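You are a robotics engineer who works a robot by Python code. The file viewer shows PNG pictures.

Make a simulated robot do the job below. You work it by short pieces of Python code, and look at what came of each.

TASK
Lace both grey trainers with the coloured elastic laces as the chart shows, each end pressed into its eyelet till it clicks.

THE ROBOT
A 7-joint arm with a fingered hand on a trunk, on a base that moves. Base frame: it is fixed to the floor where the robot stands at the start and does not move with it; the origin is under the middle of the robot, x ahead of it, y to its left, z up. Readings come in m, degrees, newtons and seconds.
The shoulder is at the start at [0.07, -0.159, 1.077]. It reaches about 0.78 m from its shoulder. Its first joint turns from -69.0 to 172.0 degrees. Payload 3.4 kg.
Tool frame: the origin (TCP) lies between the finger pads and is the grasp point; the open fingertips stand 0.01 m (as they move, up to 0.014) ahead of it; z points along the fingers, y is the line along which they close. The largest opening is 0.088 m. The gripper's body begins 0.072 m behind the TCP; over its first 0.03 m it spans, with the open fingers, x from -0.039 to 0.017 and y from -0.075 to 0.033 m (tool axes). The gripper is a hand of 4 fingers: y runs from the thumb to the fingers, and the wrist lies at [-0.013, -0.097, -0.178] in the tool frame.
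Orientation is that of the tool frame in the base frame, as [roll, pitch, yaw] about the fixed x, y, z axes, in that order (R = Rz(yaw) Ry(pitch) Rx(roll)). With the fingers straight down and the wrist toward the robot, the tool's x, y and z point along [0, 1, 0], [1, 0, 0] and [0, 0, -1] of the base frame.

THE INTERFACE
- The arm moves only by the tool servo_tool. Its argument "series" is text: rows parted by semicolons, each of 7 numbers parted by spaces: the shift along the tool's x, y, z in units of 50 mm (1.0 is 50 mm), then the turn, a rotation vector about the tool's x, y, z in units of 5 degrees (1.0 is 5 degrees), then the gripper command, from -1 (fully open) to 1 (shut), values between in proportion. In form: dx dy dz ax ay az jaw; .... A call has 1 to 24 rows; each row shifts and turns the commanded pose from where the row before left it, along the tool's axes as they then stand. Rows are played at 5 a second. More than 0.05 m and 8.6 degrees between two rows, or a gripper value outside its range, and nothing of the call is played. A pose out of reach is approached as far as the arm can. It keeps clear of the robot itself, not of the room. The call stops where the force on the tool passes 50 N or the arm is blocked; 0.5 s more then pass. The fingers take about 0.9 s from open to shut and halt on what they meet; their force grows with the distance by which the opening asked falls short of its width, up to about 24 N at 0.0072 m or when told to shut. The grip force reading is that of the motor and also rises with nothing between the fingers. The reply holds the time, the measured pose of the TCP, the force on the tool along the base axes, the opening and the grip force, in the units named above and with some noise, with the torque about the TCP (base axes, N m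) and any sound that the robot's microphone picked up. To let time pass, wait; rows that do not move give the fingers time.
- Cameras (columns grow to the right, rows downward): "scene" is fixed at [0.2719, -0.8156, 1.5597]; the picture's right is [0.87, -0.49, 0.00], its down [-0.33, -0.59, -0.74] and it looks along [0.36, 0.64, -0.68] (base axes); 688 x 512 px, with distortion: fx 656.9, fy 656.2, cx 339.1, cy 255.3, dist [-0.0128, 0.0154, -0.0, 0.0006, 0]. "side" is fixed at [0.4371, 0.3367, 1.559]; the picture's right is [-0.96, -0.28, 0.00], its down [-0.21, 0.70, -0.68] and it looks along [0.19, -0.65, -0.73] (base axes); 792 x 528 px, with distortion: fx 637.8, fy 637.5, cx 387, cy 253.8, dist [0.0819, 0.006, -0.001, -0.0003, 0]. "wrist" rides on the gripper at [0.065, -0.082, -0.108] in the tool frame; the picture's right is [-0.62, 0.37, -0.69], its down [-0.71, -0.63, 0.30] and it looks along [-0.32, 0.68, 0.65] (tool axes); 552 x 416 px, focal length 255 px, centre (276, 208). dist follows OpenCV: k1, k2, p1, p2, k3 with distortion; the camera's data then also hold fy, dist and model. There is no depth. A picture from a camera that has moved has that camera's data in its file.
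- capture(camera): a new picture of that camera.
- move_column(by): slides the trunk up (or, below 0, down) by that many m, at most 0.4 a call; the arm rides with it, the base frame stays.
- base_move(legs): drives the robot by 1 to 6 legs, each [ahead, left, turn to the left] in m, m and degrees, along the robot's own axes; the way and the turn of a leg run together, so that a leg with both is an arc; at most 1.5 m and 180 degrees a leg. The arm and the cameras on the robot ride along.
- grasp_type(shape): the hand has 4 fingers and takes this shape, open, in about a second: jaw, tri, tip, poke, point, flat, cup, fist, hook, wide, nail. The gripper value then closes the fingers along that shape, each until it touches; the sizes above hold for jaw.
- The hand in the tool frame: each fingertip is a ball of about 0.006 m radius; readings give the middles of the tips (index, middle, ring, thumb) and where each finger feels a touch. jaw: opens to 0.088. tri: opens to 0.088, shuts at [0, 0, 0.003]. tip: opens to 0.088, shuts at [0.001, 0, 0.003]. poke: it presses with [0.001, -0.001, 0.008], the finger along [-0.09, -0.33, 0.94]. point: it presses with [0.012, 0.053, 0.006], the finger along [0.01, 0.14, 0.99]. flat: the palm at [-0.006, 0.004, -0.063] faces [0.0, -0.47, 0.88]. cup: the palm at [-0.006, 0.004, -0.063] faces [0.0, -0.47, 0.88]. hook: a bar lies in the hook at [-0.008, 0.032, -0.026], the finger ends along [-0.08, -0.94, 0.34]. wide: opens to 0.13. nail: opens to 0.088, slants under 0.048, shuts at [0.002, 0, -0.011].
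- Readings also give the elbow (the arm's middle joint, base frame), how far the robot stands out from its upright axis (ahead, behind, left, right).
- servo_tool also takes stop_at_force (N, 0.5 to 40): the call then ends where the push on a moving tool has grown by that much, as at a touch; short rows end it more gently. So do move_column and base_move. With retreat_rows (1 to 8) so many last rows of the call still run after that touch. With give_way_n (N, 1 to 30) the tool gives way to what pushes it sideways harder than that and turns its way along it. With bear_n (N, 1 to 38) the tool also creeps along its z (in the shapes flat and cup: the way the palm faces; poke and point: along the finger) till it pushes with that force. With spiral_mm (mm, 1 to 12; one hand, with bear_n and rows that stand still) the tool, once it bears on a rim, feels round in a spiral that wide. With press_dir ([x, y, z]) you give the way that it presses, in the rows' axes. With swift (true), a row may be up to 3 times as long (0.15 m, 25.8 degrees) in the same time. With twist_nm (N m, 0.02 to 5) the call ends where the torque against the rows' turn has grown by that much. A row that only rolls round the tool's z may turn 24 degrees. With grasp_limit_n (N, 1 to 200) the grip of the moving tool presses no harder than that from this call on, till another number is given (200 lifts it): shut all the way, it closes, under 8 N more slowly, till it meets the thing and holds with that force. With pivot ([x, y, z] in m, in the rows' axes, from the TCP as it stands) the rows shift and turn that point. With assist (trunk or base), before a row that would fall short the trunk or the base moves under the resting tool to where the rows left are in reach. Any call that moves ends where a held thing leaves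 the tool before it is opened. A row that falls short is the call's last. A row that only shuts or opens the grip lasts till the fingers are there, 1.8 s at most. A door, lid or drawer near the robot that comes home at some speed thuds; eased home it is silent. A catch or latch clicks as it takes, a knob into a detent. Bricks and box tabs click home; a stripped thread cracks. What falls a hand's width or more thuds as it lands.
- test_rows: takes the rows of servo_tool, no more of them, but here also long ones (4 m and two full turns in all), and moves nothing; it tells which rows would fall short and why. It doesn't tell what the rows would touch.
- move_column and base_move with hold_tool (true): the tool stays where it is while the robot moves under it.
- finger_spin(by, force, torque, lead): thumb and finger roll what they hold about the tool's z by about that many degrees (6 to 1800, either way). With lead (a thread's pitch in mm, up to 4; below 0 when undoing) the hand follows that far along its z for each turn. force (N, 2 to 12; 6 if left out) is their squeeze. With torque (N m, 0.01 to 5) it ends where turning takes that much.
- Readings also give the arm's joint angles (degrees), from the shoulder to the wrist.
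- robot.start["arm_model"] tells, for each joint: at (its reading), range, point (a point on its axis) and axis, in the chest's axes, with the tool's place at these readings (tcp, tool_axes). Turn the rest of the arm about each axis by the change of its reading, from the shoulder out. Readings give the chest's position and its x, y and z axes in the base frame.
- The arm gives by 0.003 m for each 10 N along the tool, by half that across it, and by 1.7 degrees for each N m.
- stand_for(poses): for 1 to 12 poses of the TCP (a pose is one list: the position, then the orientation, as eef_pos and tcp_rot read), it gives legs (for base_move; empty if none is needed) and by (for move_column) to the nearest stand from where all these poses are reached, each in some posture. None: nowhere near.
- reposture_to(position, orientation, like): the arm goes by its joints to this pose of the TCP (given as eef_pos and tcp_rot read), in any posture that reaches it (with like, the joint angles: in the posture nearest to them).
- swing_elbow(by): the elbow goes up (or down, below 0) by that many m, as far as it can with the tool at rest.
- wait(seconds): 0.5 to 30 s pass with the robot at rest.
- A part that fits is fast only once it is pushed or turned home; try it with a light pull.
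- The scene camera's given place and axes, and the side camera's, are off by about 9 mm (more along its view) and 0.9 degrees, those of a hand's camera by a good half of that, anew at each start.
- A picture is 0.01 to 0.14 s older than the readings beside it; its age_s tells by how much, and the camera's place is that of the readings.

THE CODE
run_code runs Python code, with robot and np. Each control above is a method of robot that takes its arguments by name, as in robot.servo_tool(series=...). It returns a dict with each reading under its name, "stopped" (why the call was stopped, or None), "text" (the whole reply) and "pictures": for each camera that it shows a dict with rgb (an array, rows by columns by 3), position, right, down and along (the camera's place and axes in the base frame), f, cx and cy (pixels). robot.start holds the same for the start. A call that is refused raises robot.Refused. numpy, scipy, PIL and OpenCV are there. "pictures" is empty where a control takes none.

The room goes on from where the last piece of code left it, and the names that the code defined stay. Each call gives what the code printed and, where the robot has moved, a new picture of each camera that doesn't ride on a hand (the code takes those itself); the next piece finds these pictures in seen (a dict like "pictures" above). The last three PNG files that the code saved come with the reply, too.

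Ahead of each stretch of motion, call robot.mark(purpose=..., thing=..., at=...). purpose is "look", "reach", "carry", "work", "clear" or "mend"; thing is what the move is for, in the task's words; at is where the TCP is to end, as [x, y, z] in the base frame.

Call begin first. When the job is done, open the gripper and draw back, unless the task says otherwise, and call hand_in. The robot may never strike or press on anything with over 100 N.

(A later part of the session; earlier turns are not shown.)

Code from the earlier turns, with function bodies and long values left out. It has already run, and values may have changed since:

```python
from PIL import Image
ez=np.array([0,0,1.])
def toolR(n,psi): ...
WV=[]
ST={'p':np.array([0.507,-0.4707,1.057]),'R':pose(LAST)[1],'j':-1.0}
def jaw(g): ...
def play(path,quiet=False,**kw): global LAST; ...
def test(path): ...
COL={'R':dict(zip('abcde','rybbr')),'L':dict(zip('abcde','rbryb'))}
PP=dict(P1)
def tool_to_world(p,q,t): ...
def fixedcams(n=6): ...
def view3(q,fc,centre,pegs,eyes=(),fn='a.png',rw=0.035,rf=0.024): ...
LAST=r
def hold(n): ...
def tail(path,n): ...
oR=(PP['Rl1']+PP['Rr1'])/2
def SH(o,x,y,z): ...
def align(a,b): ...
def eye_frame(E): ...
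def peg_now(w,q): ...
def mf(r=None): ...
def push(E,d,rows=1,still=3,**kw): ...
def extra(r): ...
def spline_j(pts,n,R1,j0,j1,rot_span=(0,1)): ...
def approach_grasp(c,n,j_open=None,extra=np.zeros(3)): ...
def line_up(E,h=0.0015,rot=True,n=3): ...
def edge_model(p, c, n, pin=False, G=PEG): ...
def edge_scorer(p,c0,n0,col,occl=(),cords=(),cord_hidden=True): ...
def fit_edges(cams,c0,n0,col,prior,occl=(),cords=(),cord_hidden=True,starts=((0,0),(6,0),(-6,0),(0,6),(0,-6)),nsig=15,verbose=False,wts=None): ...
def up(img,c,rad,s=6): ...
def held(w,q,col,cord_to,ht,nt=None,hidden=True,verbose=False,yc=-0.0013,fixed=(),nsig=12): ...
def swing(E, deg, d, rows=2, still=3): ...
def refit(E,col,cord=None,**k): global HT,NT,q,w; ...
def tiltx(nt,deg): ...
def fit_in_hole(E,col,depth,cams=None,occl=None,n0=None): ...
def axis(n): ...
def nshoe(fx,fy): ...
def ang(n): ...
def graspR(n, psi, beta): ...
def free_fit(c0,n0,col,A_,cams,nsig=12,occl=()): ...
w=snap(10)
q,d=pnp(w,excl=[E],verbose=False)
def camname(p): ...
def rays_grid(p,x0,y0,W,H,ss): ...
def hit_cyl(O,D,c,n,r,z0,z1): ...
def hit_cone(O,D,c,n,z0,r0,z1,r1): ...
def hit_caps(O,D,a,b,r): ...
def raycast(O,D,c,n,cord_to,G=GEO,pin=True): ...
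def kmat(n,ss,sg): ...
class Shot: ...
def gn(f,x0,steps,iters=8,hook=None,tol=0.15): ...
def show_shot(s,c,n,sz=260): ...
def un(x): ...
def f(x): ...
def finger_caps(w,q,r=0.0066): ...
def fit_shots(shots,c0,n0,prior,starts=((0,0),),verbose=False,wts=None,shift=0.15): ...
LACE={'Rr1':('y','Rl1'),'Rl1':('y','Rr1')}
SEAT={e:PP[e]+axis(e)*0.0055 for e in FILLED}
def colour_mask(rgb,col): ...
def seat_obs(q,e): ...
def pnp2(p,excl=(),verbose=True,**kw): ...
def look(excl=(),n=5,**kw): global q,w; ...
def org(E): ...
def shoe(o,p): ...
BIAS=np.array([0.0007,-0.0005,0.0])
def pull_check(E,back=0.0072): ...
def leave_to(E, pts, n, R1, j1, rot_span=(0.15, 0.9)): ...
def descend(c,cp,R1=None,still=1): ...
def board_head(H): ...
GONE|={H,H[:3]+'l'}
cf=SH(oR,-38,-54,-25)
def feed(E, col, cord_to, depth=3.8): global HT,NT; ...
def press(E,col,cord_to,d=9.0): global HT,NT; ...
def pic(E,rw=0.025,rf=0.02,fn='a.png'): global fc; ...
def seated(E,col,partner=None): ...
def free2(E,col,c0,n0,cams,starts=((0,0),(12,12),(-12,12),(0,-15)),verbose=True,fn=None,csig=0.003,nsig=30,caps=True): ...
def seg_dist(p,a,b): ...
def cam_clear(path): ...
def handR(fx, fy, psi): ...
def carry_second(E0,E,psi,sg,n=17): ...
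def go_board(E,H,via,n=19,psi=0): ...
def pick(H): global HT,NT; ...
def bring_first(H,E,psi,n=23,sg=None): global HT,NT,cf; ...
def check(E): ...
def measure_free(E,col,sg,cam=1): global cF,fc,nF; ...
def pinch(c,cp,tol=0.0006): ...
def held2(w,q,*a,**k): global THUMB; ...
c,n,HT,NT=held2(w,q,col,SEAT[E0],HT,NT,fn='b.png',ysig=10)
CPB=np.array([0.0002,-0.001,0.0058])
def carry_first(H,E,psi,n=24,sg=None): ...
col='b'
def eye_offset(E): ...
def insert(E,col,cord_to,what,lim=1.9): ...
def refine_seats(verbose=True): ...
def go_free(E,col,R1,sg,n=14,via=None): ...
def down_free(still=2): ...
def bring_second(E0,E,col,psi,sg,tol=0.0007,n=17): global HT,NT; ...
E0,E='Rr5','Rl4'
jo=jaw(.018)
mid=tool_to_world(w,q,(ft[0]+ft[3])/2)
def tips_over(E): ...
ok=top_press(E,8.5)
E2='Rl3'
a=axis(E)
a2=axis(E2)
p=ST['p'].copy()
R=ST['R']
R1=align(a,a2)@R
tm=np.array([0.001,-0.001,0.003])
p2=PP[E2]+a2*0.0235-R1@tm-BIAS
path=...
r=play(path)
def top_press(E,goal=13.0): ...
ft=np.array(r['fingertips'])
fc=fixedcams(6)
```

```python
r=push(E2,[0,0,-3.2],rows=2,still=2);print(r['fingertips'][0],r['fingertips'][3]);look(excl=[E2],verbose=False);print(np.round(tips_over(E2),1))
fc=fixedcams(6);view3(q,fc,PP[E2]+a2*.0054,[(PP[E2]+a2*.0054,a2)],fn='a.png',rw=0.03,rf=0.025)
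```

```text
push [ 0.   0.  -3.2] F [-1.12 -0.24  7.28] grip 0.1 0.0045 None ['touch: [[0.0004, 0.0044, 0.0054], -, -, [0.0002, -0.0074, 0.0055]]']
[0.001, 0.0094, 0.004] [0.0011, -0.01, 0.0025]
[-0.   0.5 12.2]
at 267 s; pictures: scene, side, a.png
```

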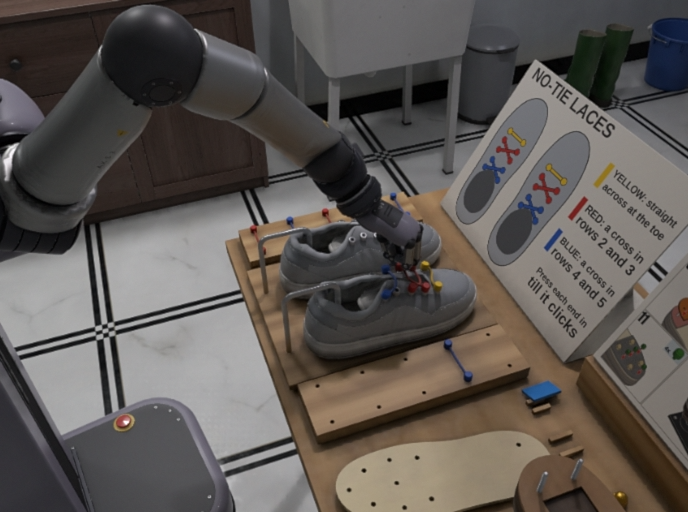

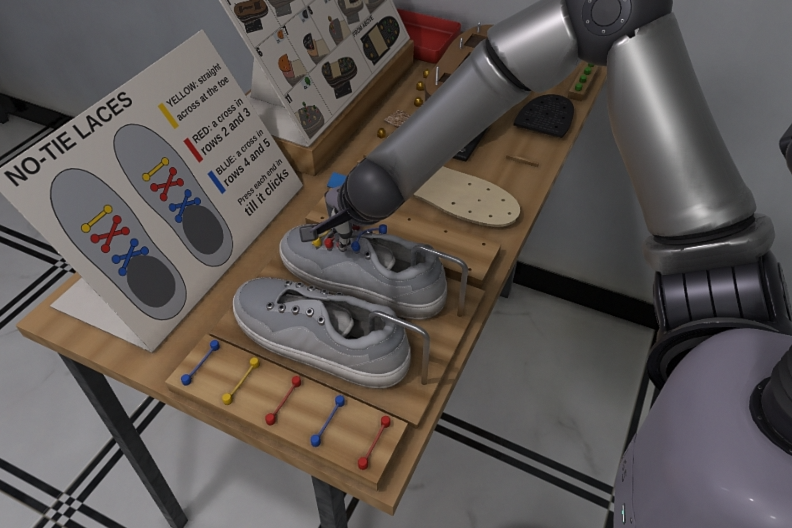

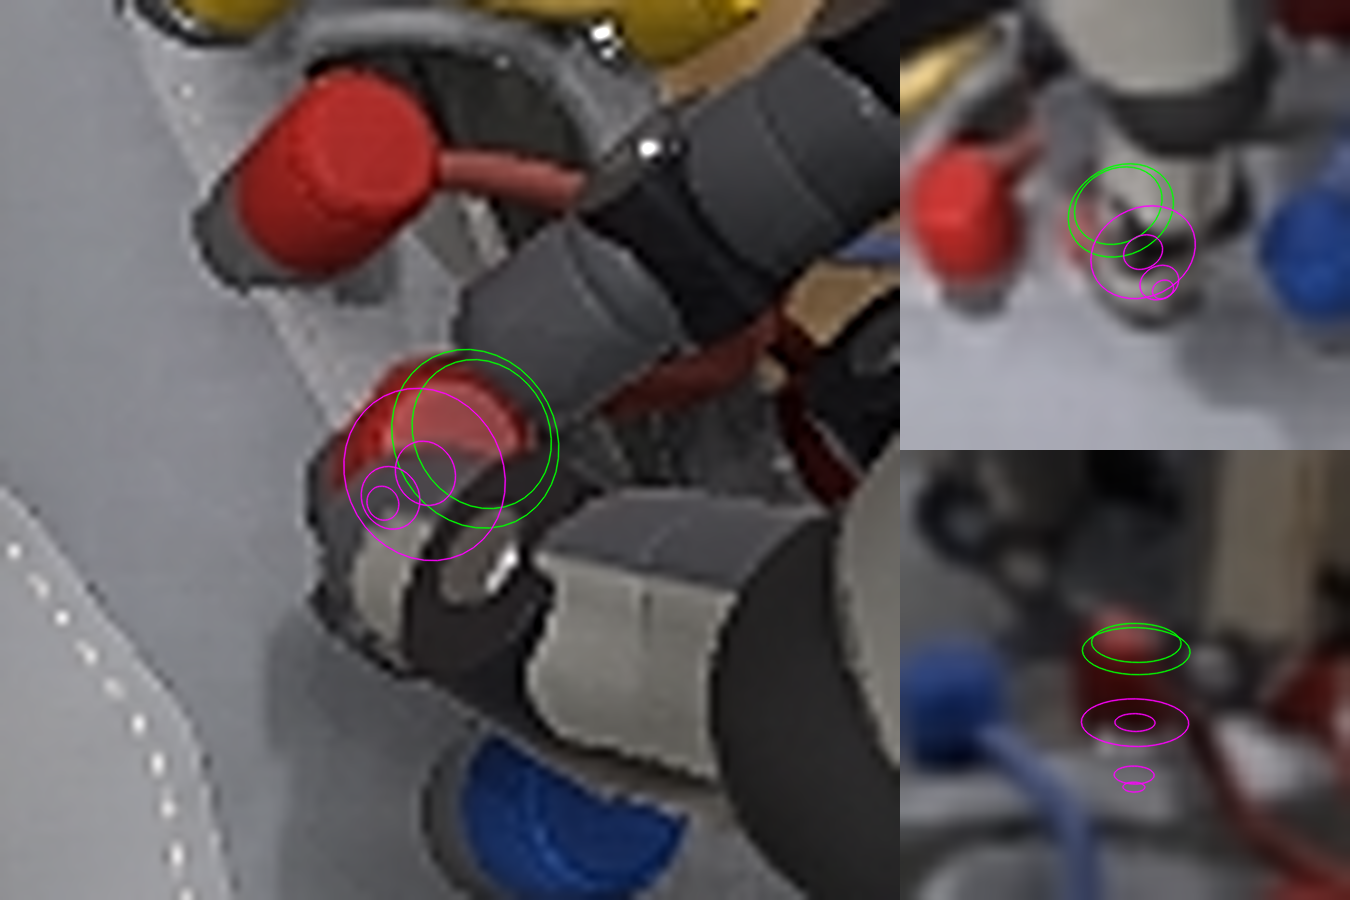

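```python
p=ST['p'].copy();R=ST['R']
robot.mark(purpose='clear',thing='red lace end',at=list(p+a2*0.024))
path=tail(spline_j([p,p+a2*0.012,p+a2*0.027],5,R,ST['j'],jaw(.022)),1)
r=play(path);print(extra(r));look(excl=[E2]);fc=fixedcams(10)
def seat_fit(e,cams,fn=None,c0=None):
    c0=SEAT[e] if c0 is None else c0;n0=axis(e);col_,pa=LACE[e]
    shots=[Shot(p_,c0,n0,col_,SEAT.get(pa),pin=False,caps=finger_caps(w,q),ss=3 if 'dist' not in p_ else 4) for p_ in cams]
    pr=lambda c,n:[*(((c-PP[e])-n*((c-PP[e])@n))/0.0004),*(np.degrees(n-n0)/12)]
    c,n,res,of=fit_shots(shots,c0,n0,pr);print(e,'centre',np.round((c-PP[e])@eye_frame(e)*1000,2),'tilt',np.round(np.degrees(n@eye_frame(e))[:2],1))
    if fn: Image.fromarray(np.vstack([show_shot(s,c+o_,n,220) for s,o_ in zip(shots,of)])).save(fn)
    return c,n
cs=[seat_fit(e,[q,fc[1]] if e!='Rl2' else [q]) for e in ('Rl2','Rl3','Rl4')]
view3(q,fc,PP[E2]+a2*.0054,cs,fn='a.png',rw=0.04,rf=0.035)
view3(q,fc,PP[E2]+a2*.0054,[],fn='b.png',rw=0.04,rf=0.035)
```

```text
clock=268.1 pos=[0.6856, -0.248, 0.9312] rot=[178.9, -3.2, 36.9] force=[0.1, 0.2, -0.2] gap=0.0249 force=0.0 joint angles=[152.7, 25.9, 3.1, 112.7, -92.5, -43.0, 114.2] | stopped: None | joints allow a turn about the tool's z of: [150.0, -40.0]
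[]
pnp mm [-0.2  -0.91 -0.69] deg [-0.09  0.05 -0.03] sd [0.07 0.12 0.19] Lr1:0.1 Lr2:0.0 Lr3:0.1 Lr4:0.0 Lr5:0.1 Rl5:0.0 sRl1:0.0 sRr1:0.2 sRr3:0.1 sRl2:0.1
Rl2 centre [-0.02  0.07  6.11] tilt [0.1 2.1]
Rl3 centre [0.08 0.62 6.13] tilt [2.4 2.4]
Rl4 centre [-0.12 -0.3   5.92] tilt [-0.7 -6.8]
at 268 s; pictures: scene, side, a.png, b.png
```

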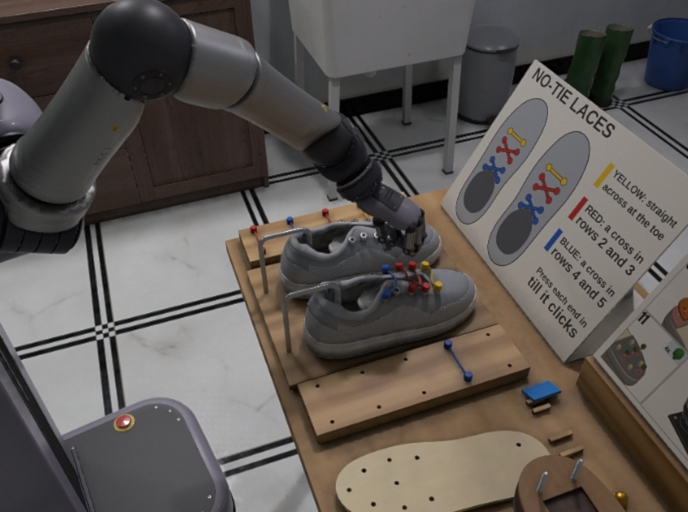

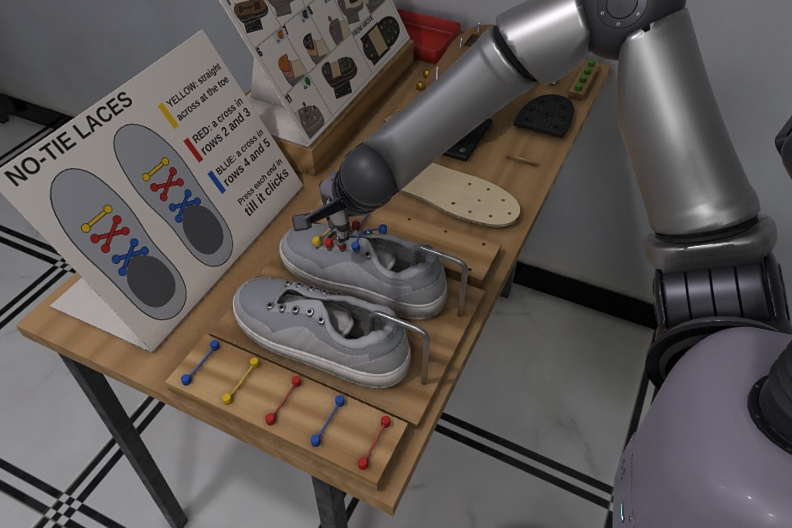

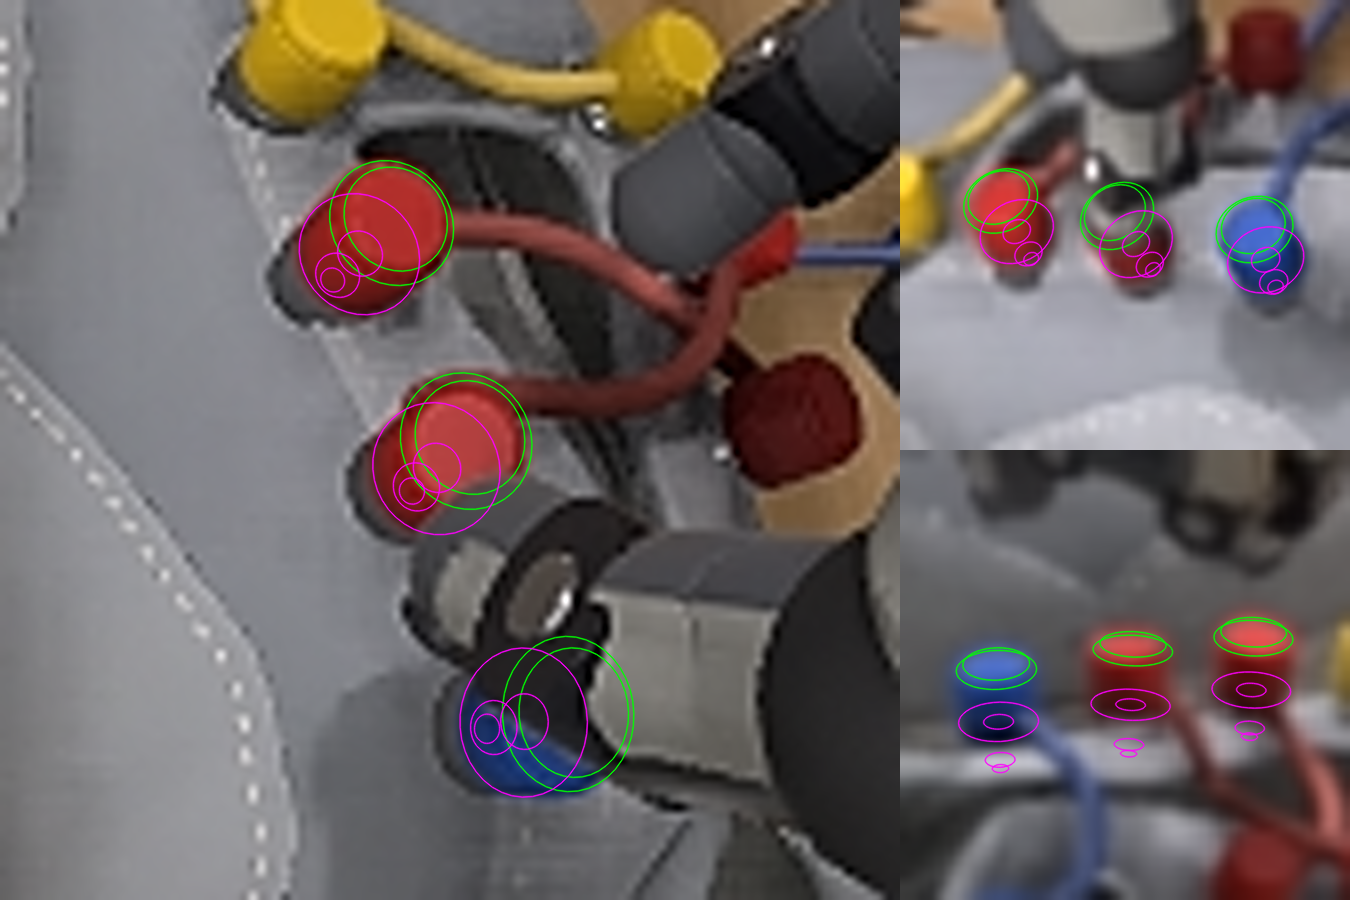

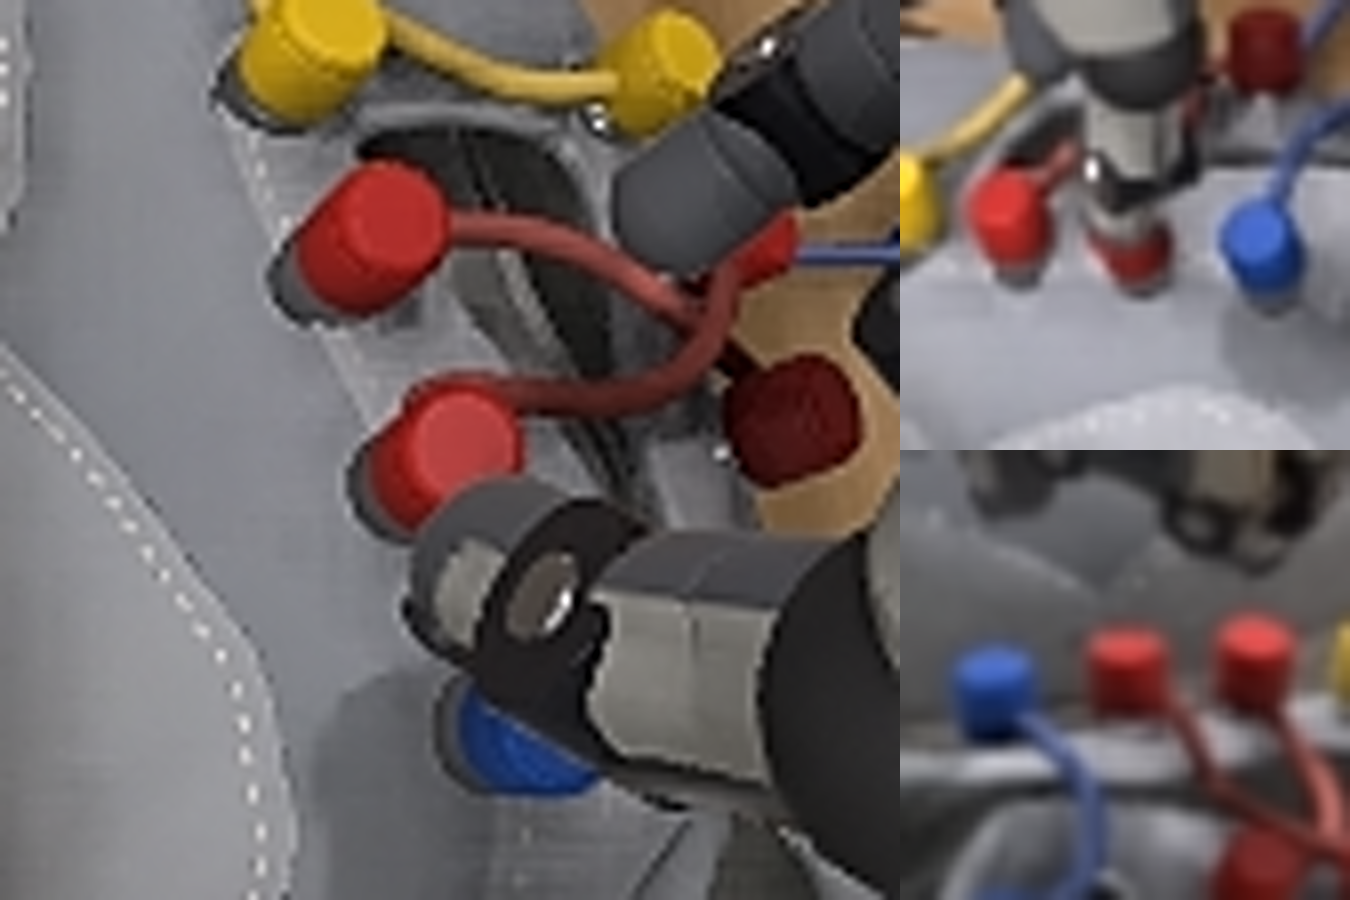

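```python
for e in ('Rl3','Rl4'): SEAT[e]=PP[e]+axis(e)*0.0057
H='hRdr';R1=toolR(ez,0);pg=PP[H]-R1@CPB+ez*0.018-BIAS
path=tail(spline_j([ST['p'],SH(oR,-30,-20,57),SH(oR,-18,-85,40),SH(oR,-8,-134,-2),pg],14,R1,ST['j'],jaw(.023),rot_span=(0,.85)),1)
print(test(path).split('\n')[0],cam_clear(path))
robot.mark(purpose='reach',thing='blue lace',at=list(pg-ez*0.018));r=play(path);look()
def pick(H):
    global HT,NT
    c=board_head(H);r=play(descend(c,CPB+np.array([0,0,-0.0003])),quiet=True);print(mf(),r['stopped'])
    look();c=board_head(H);r=pinch(c,CPB);look(excl=[H]);other=H[:3]+('l' if H[3]=='r' else 'r')
    c,n,HT,NT=held2(w,q,COL[H[1]][H[2]],PP[other],CPB,np.array([0,0,-1.]),starts=((0,0),),xsig=2,ysig=2);NT=np.array([0,0,-1.])
    GONE.update({H,other});return r
r=pick(H);fc=fixedcams(6);c,n=peg_now(w,q);view3(q,fc,c,[(c,n)],fn='a.png',rw=0.025,rf=0.02)
```

```text
every row is in reach 99
clock=271.3 pos=[0.6845, -0.4208, 0.8527] rot=[-179.9, 0.1, 79.4] force=[0.4, -0.1, -0.2] gap=0.0219 force=0.0 joint angles=[149.3, 67.1, -0.4, 86.2, -74.7, -23.8, 13.7] | stopped: None | joints allow a turn about the tool's z of: [0.0, -70.0]
pnp mm [ 0.26  0.06 -0.37] deg [-0.01 -0.    0.03] sd [0.17 0.21 0.78] hRdl:0.0 hRdr:0.1
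hRdr shift [ 0.03 -0.24] in tool [-2.36  1.28 24.92]
to go (tool) [-2.6  2.3 19.4]
[-0.8  0.1  0.6] None
pnp mm [-0.3  -0.6   0.31] deg [ 0.05 -0.01 -0.08] sd [0.14 0.18 0.66] hRdl:0.1 hRdr:0.1
hRdr shift [ 0.15 -0.5 ] in tool [ 1.23 -2.19  5.6 ]
centring by [ 1. -0. -0.]
pinch 0.0046 9.3 None [] [0.0004, 0.0081, 0.0044] [0.0, -0.0099, 0.0023] [[0.0008, 0.0058, 0.005], None, None, [0.0014, -0.0069, 0.0026]]
pnp mm [ 0.1   1.13 -0.18] deg [-0.  0.  0.] sd [0.18 0.32 1.5 ] hRdl:0.0
     157.6 [ 1.22 -0.94  4.78] [-1.2  1.7]
at 275 s; pictures: scene, side, a.png
```

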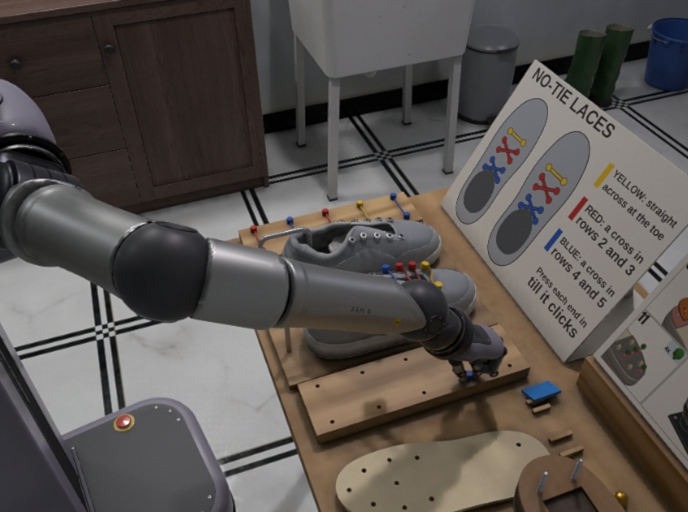

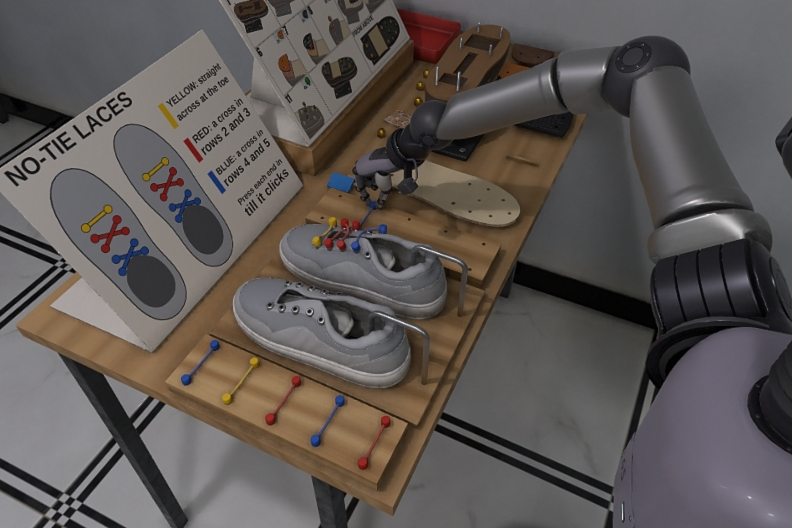

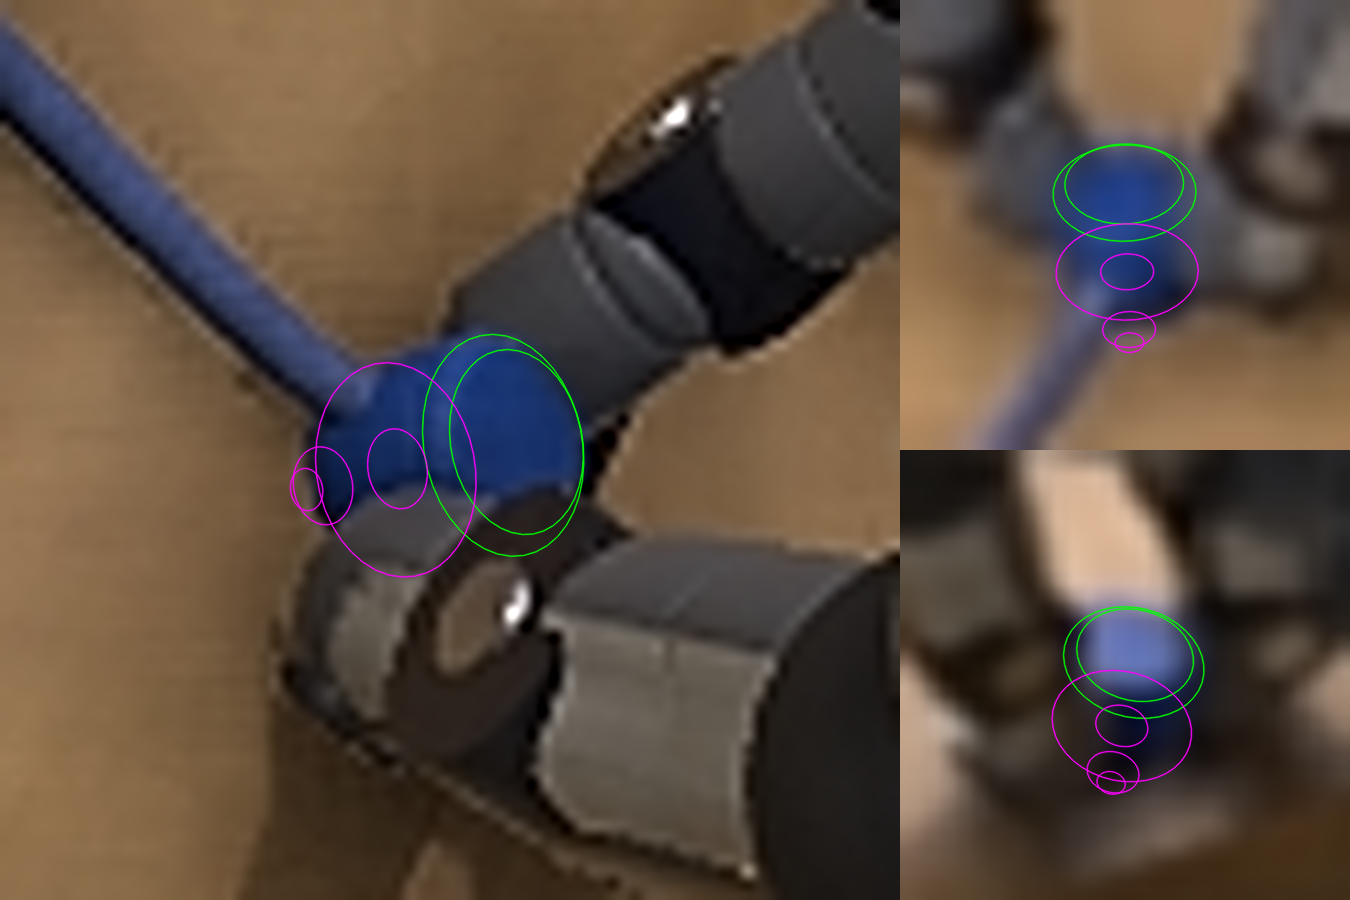

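```python
E='Rr4';col='b'
ok=bring_first(H,E,-41,n=21)
dE=eye_offset(E)
fc=fixedcams(6);c,n=peg_now(w,q);view3(q,fc,(c+cf)/2,[(c,n)],eyes=[E],fn='a.png',rw=0.055,rf=0.05)
```

```text
every row is in reach camera 93
clock=279.0 pos=[0.6521, -0.3038, 0.9235] rot=[-163.5, -13.2, 37.0] force=[-0.3, -0.3, 0.6] gap=0.0037 force=4.0 joint angles=[162.1, 37.8, -13.4, 107.7, -59.5, -28.8, 71.3] | stopped: None | touch: [[0.0013, 0.005, 0.0038], -, -, [0.0011, -0.0064, 0.0032]] / joints allow a turn about the tool's z of: [130.0, -20.0]
[] [0.0016, 0.0091, 0.0047] [0.0, -0.0113, 0.0026]
pnp mm [0.34 0.51 0.18] deg [-0.01  0.04  0.07] sd [0.12 0.16 0.43] Lr1:0.0 Lr2:0.0 Rl5:0.1 sRl1:0.0 sRr1:0.2 sRr3:0.1 sRl2:0.3 sRr2:0.1 sRl3:1.6 sRl4:1.2
     131.4 [ 1.65 -0.9   5.1 ] [2.7 2. ]
     131.4 [ 1.65 -0.9   5.13] [2.7 2.4]
     131.9 [ 1.66 -0.9   5.11] [2.7 2. ]
Rr4 tip (eyelet axes) [0.55 0.88 7.57] tilt [3.  0.8] centre [ 1.2  1.1 20.5]
Rr4 seen off by [ 0.7 -0.5  0. ] px [ 0.5  -1.09]
at 279 s; pictures: scene, side, b.png, a.png
```

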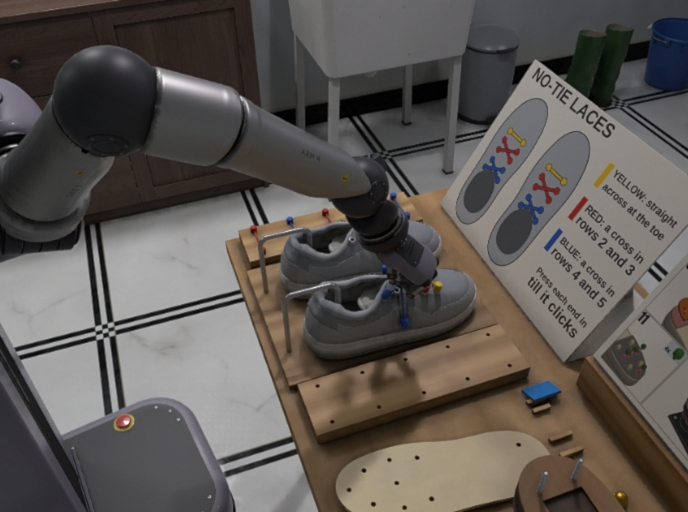

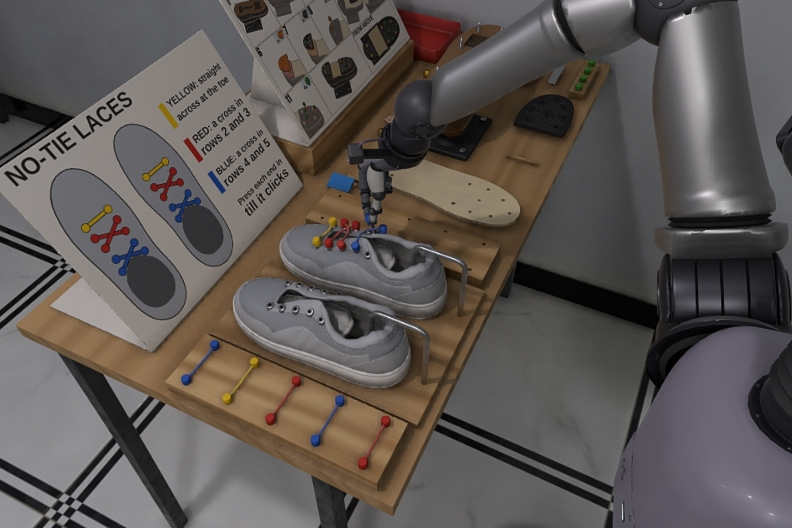

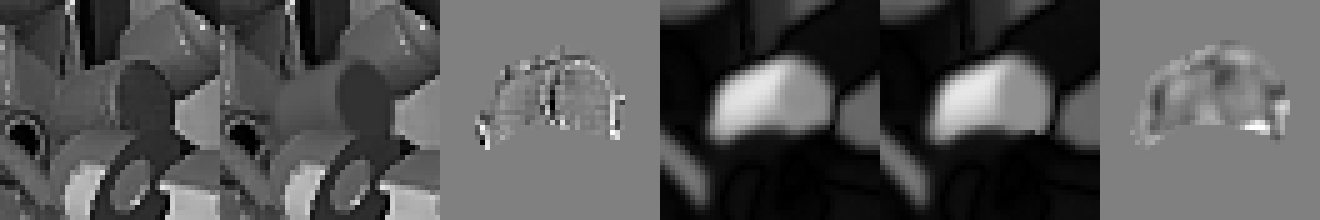

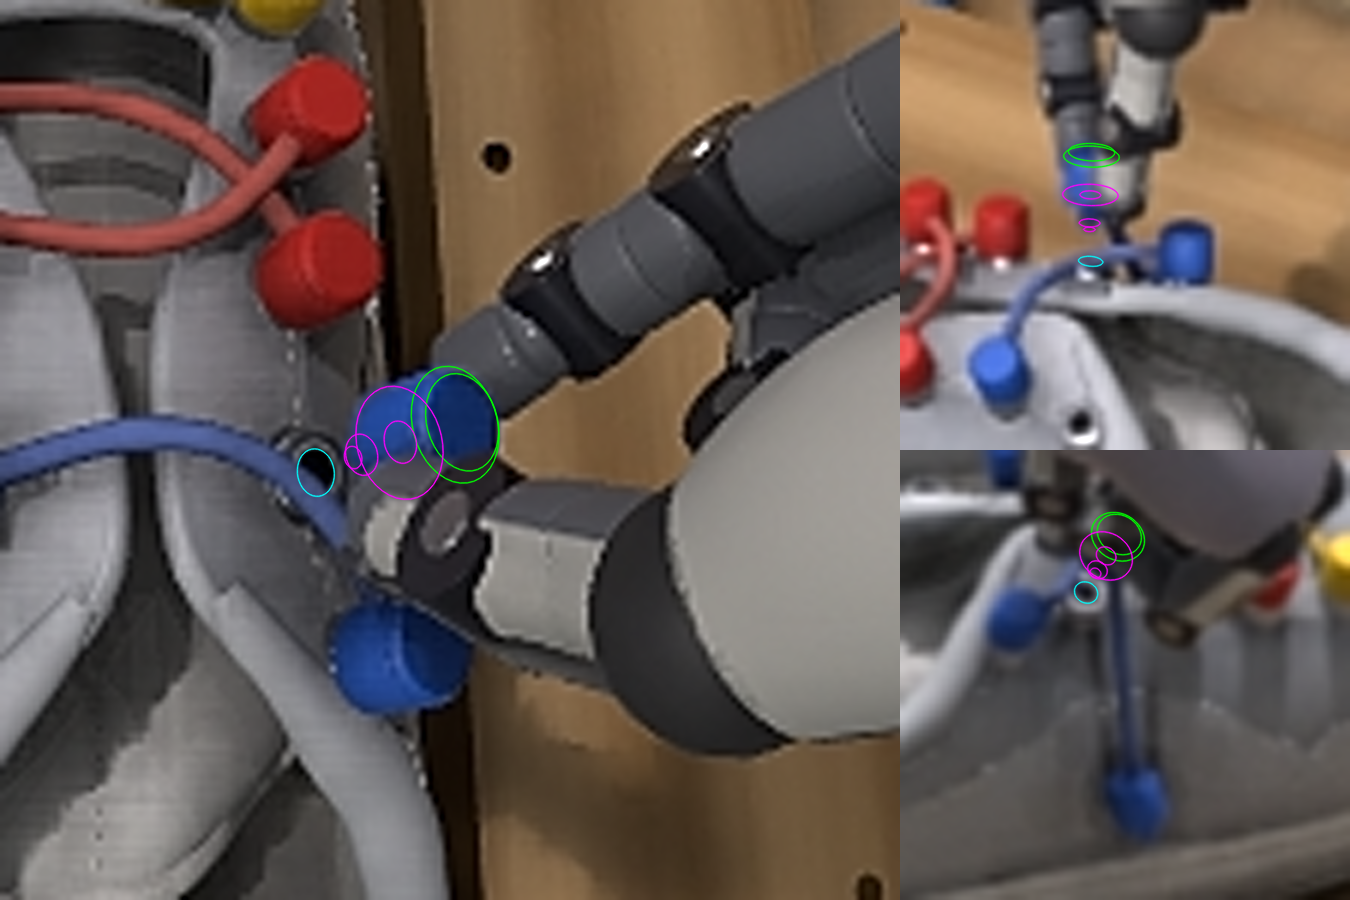

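```python
refine_seats()
ok=insert(E,col,cf,'blue lace end, into the right eyelet of row 4');print(ok);pic(E)
```

```text
Rl1 [0.24 0.12 5.7 ] 37 | Rl2 [ 0.2  -0.28  5.5 ] 32 | Rl3 [0.09 0.11 6.83] 14 | Rl4 [-0.32 -0.27  4.99] 2 | Rr1 [ 0.22 -0.04  5.53] 21 | Rr2 [0.   0.09 5.16] 8 | Rr3 [0.16 0.11 5.2 ] 17 | Rr5 [-0.    0.04  5.52] 5 | 
Rr4 tip (eyelet axes) [-1.33 -0.92  1.69] tilt [ 0.5 -0.1] centre [-1.2 -0.9 14.7]
F [ 0.43 -0.43  3.29] 8.5 0.0039 None [] [0.0021, 0.0085, 0.0041] [-0.0005, -0.0098, 0.0027]
     131.7 [ 1.97 -0.69  4.84] [ 6.1 -0.2]
Rr4 tip (eyelet axes) [ 0.39 -0.91 -3.08] tilt [1.1 3.9] centre [ 0.6 -0.   9.9]
offset from the pinch line 1.32
push [-0.32  0.01 -9.8 ] F [-0.66 -0.78 13.17] grip 8.8 0.0025 None ['touch: [[0.0006, 0.0055, 0.0037], -, -, [0.0016, -0.0072, 0.0046]]', 'heard: snap']
[-0.0006, 0.0096, 0.0037] [-0.0004, -0.0092, 0.0027]
     169.1 [1.55 0.43 4.29] [ 5.8 -1.6]
Rr4 tip (eyelet axes) [ 0.59 -1.58 -7.28] tilt [-0.6  4.6] centre [ 0.5 -0.5  5.7]
True
at 289 s; pictures: scene, side, a.png
```

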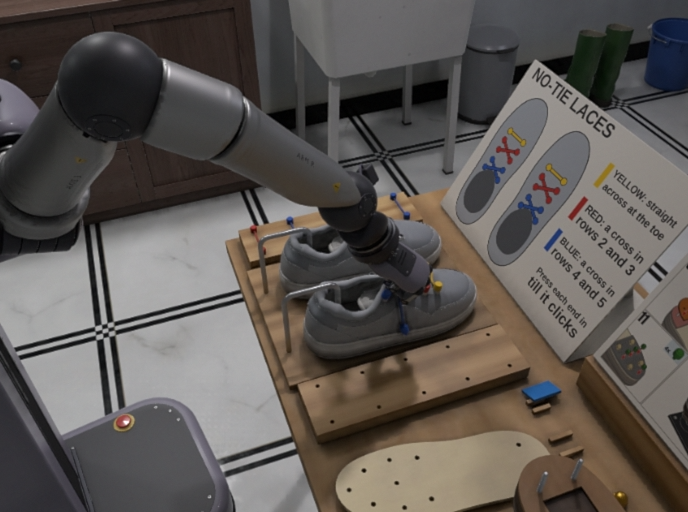

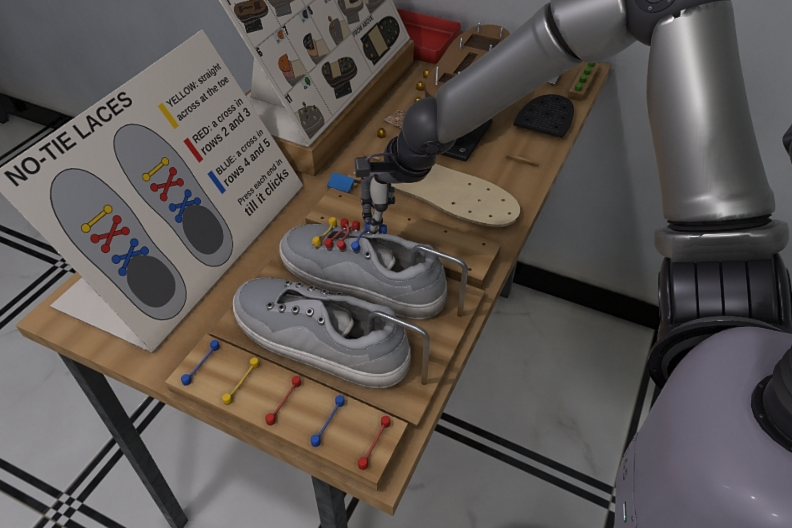

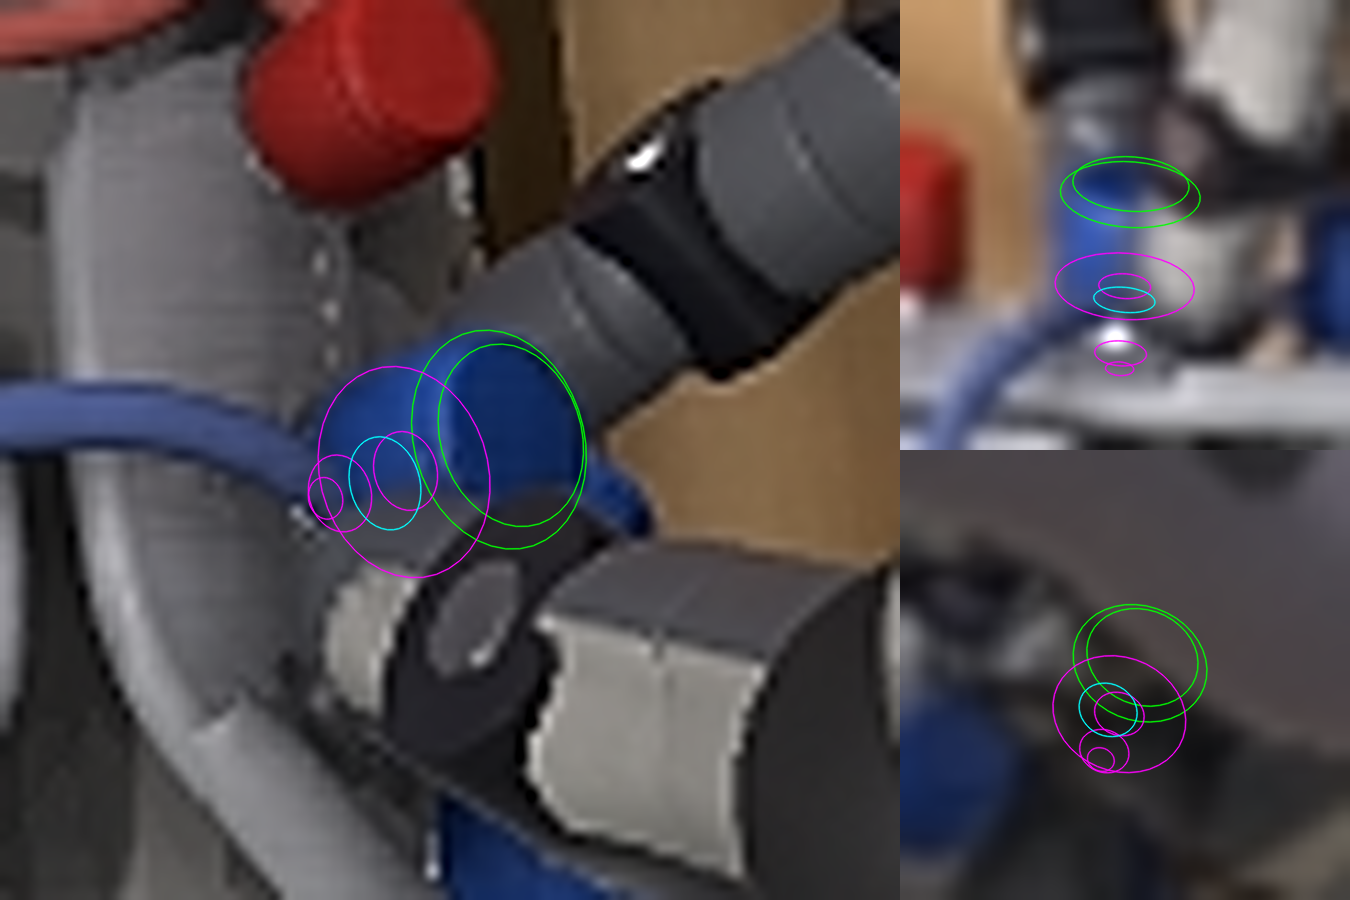

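```python
def check(E):
    F=mf()@axis(E);robot.mark(purpose='work',thing='lace end, light pull to check it',at=list(ST['p']+axis(E)*0.004))
    Fz=pull_check(E,(F*0.53+4.4)/1000)
    if Fz>-0.6: Fz=pull_check(E,(Fz*0.6+1.2)/1000)
    return Fz<-0.6
seated(E,col);print(check(E));look(excl=[E]);fc=fixedcams(12)
c0=SH(oR,-61,-53,-30.5)
cF,nF=free2(E,col,c0,nshoe(0,15),[fc[1]],fn='b.png',starts=((0,0),(15,10),(-15,10),(15,-10),(-15,-10)),csig=0.002,caps=False)
view3(q,fc,cF,[(cF,nF)],fn='a.png',rw=0.03,rf=0.02)
```

```text
pull [-0.09 -0.44 -5.28] 8.4 None []
True
pnp mm [ 0.15 -0.57 -0.61] deg [-0.03  0.09  0.19] sd [0.1  0.13 0.4 ] Lr1:0.0 Lr2:0.1 Rl5:0.1 sRl1:0.1 sRr1:0.2 sRr3:0.1 sRl2:0.4 sRr2:0.1 sRl3:1.9 sRl4:0.2
     45.5 [-61.5 -50.1 -31. ] [-12.4  16.8] 60.6
     45.6 [-61.1 -49.1 -31.4] [-11.1  19. ] 60.6
     46.3 [-61.1 -48.9 -32. ] [-10.8  12.6] 61.0
     65.5 [-61.5 -51.3 -31.1] [14.7  8.2] 61.2
     66.0 [-61.3 -51.1 -30.7] [14.7 10.6] 60.8
at 292 s; pictures: scene, side, b.png, a.png
```

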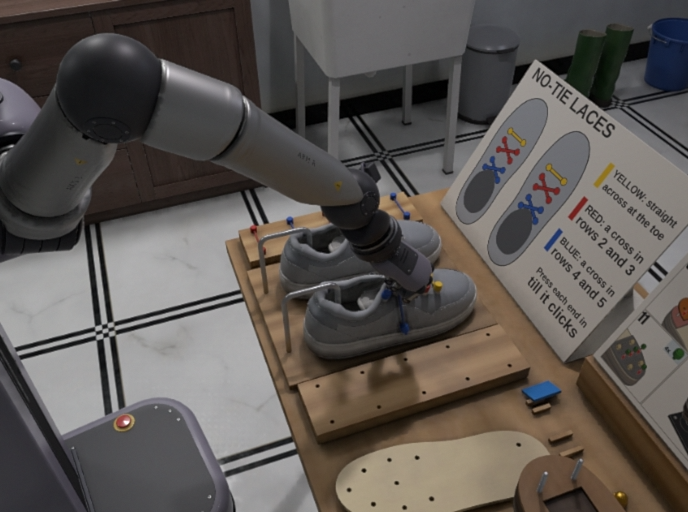

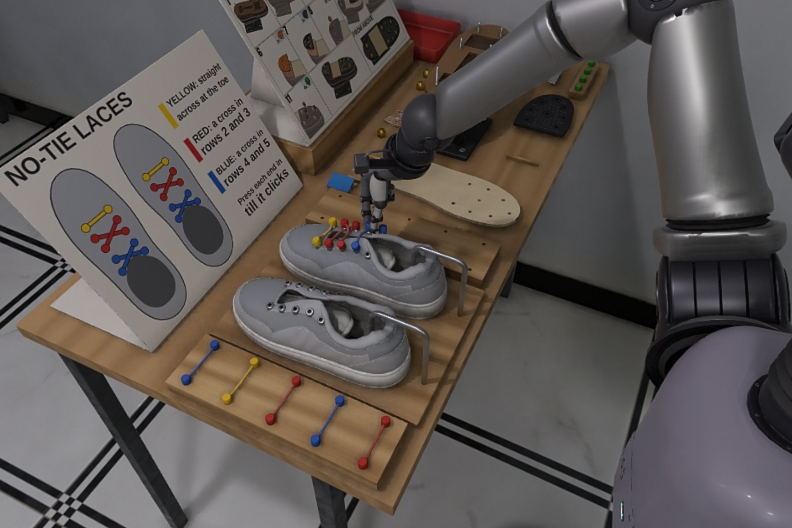

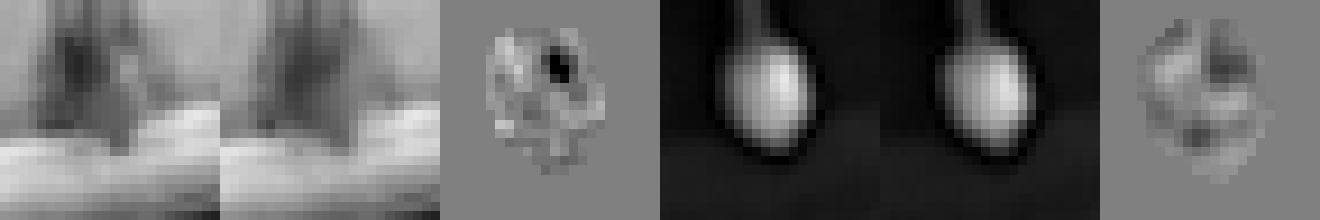

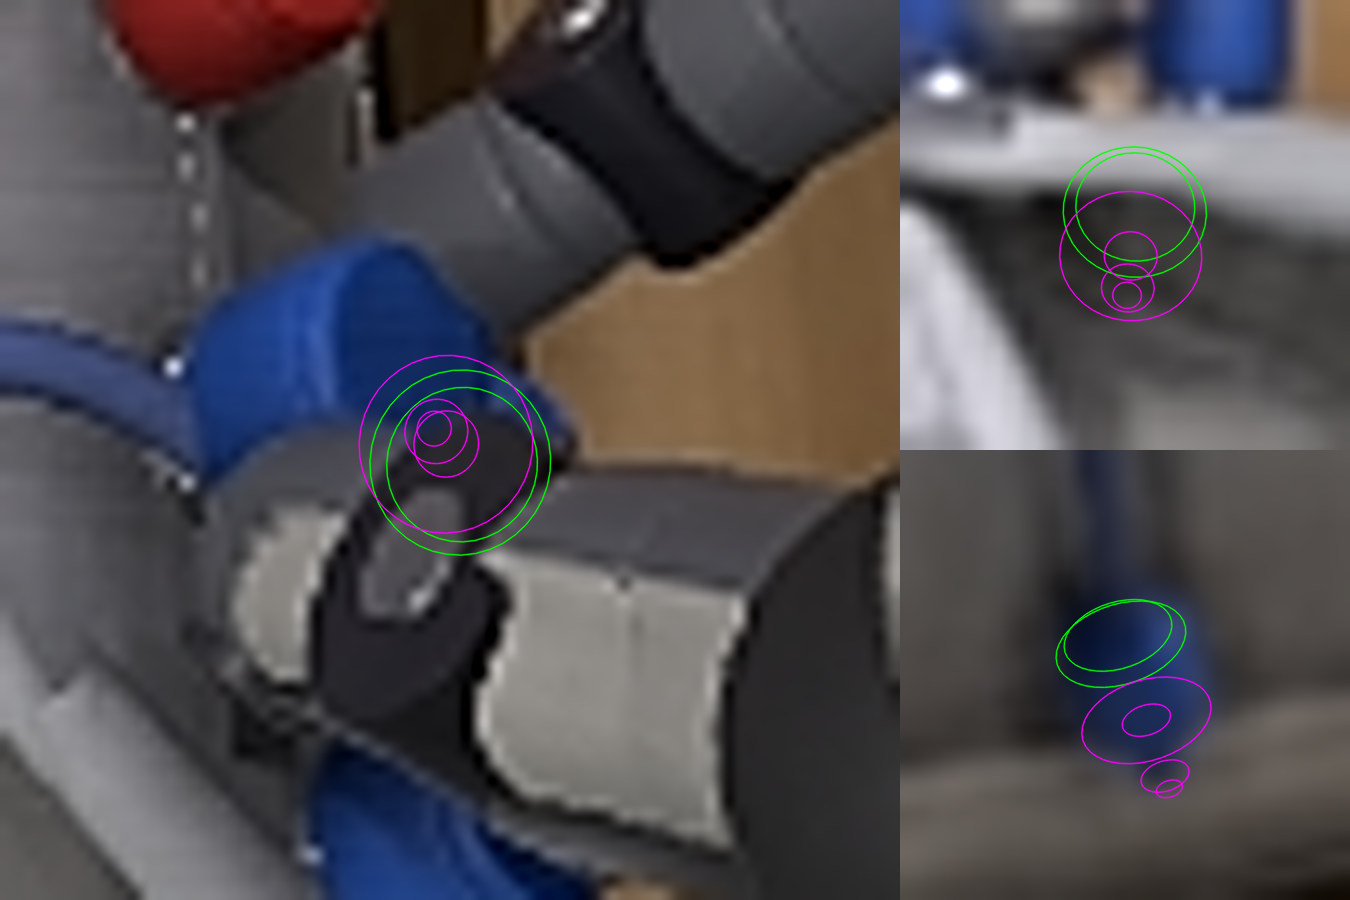

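```python
for p_ in WV[:-11]:
    if 'ob' in p_: p_['ob'].pop('sRl3',None)
refine_seats()
cF=SH(oR,-61.4,-51.4,-31.3);nF=nshoe(-11,15);GH=0.003
if go_free(E,col,handR(-13,-11,-3),-1):
    fc=fixedcams(8);view3(q,fc,cF,[(cF,nF)],fn='a.png',rw=0.03,rf=0.02)
```

```text
Rl1 [0.24 0.12 5.69] 38 | Rl2 [ 0.19 -0.31  5.49] 36 | Rl3 [-0.46  0.76  5.5 ] 5 | Rl4 [-0.4  -0.29  4.9 ] 6 | Rr1 [ 0.23 -0.04  5.54] 23 | Rr2 [-0.01  0.1   5.15] 12 | Rr3 [0.18 0.11 5.18] 21 | Rr5 [-0.01  0.06  5.51] 5 | 
peg in tool [ 25.5   0.7 -64.5]
every row is in reach camera 31
clock=297.3 pos=[0.6429, -0.3271, 0.874] rot=[167.3, -10.8, 79.2] force=[0.9, 0.3, 0.3] gap=0.021 force=0.0 joint angles=[144.6, 22.8, -35.7, 116.6, -59.1, 39.3, 42.3] | stopped: None | joints allow a turn about the tool's z of: [230.0, -310.0]
pnp mm [-0.65 -0.32 -0.9 ] deg [ 0.1  -0.05  0.11] sd [0.14 0.25 0.73] Lr2:0.1 sRl2:0.6 sRr5:0.2 sRl4:1.0 sRr4:2.9
at 297 s; pictures: scene, side, a.png
```

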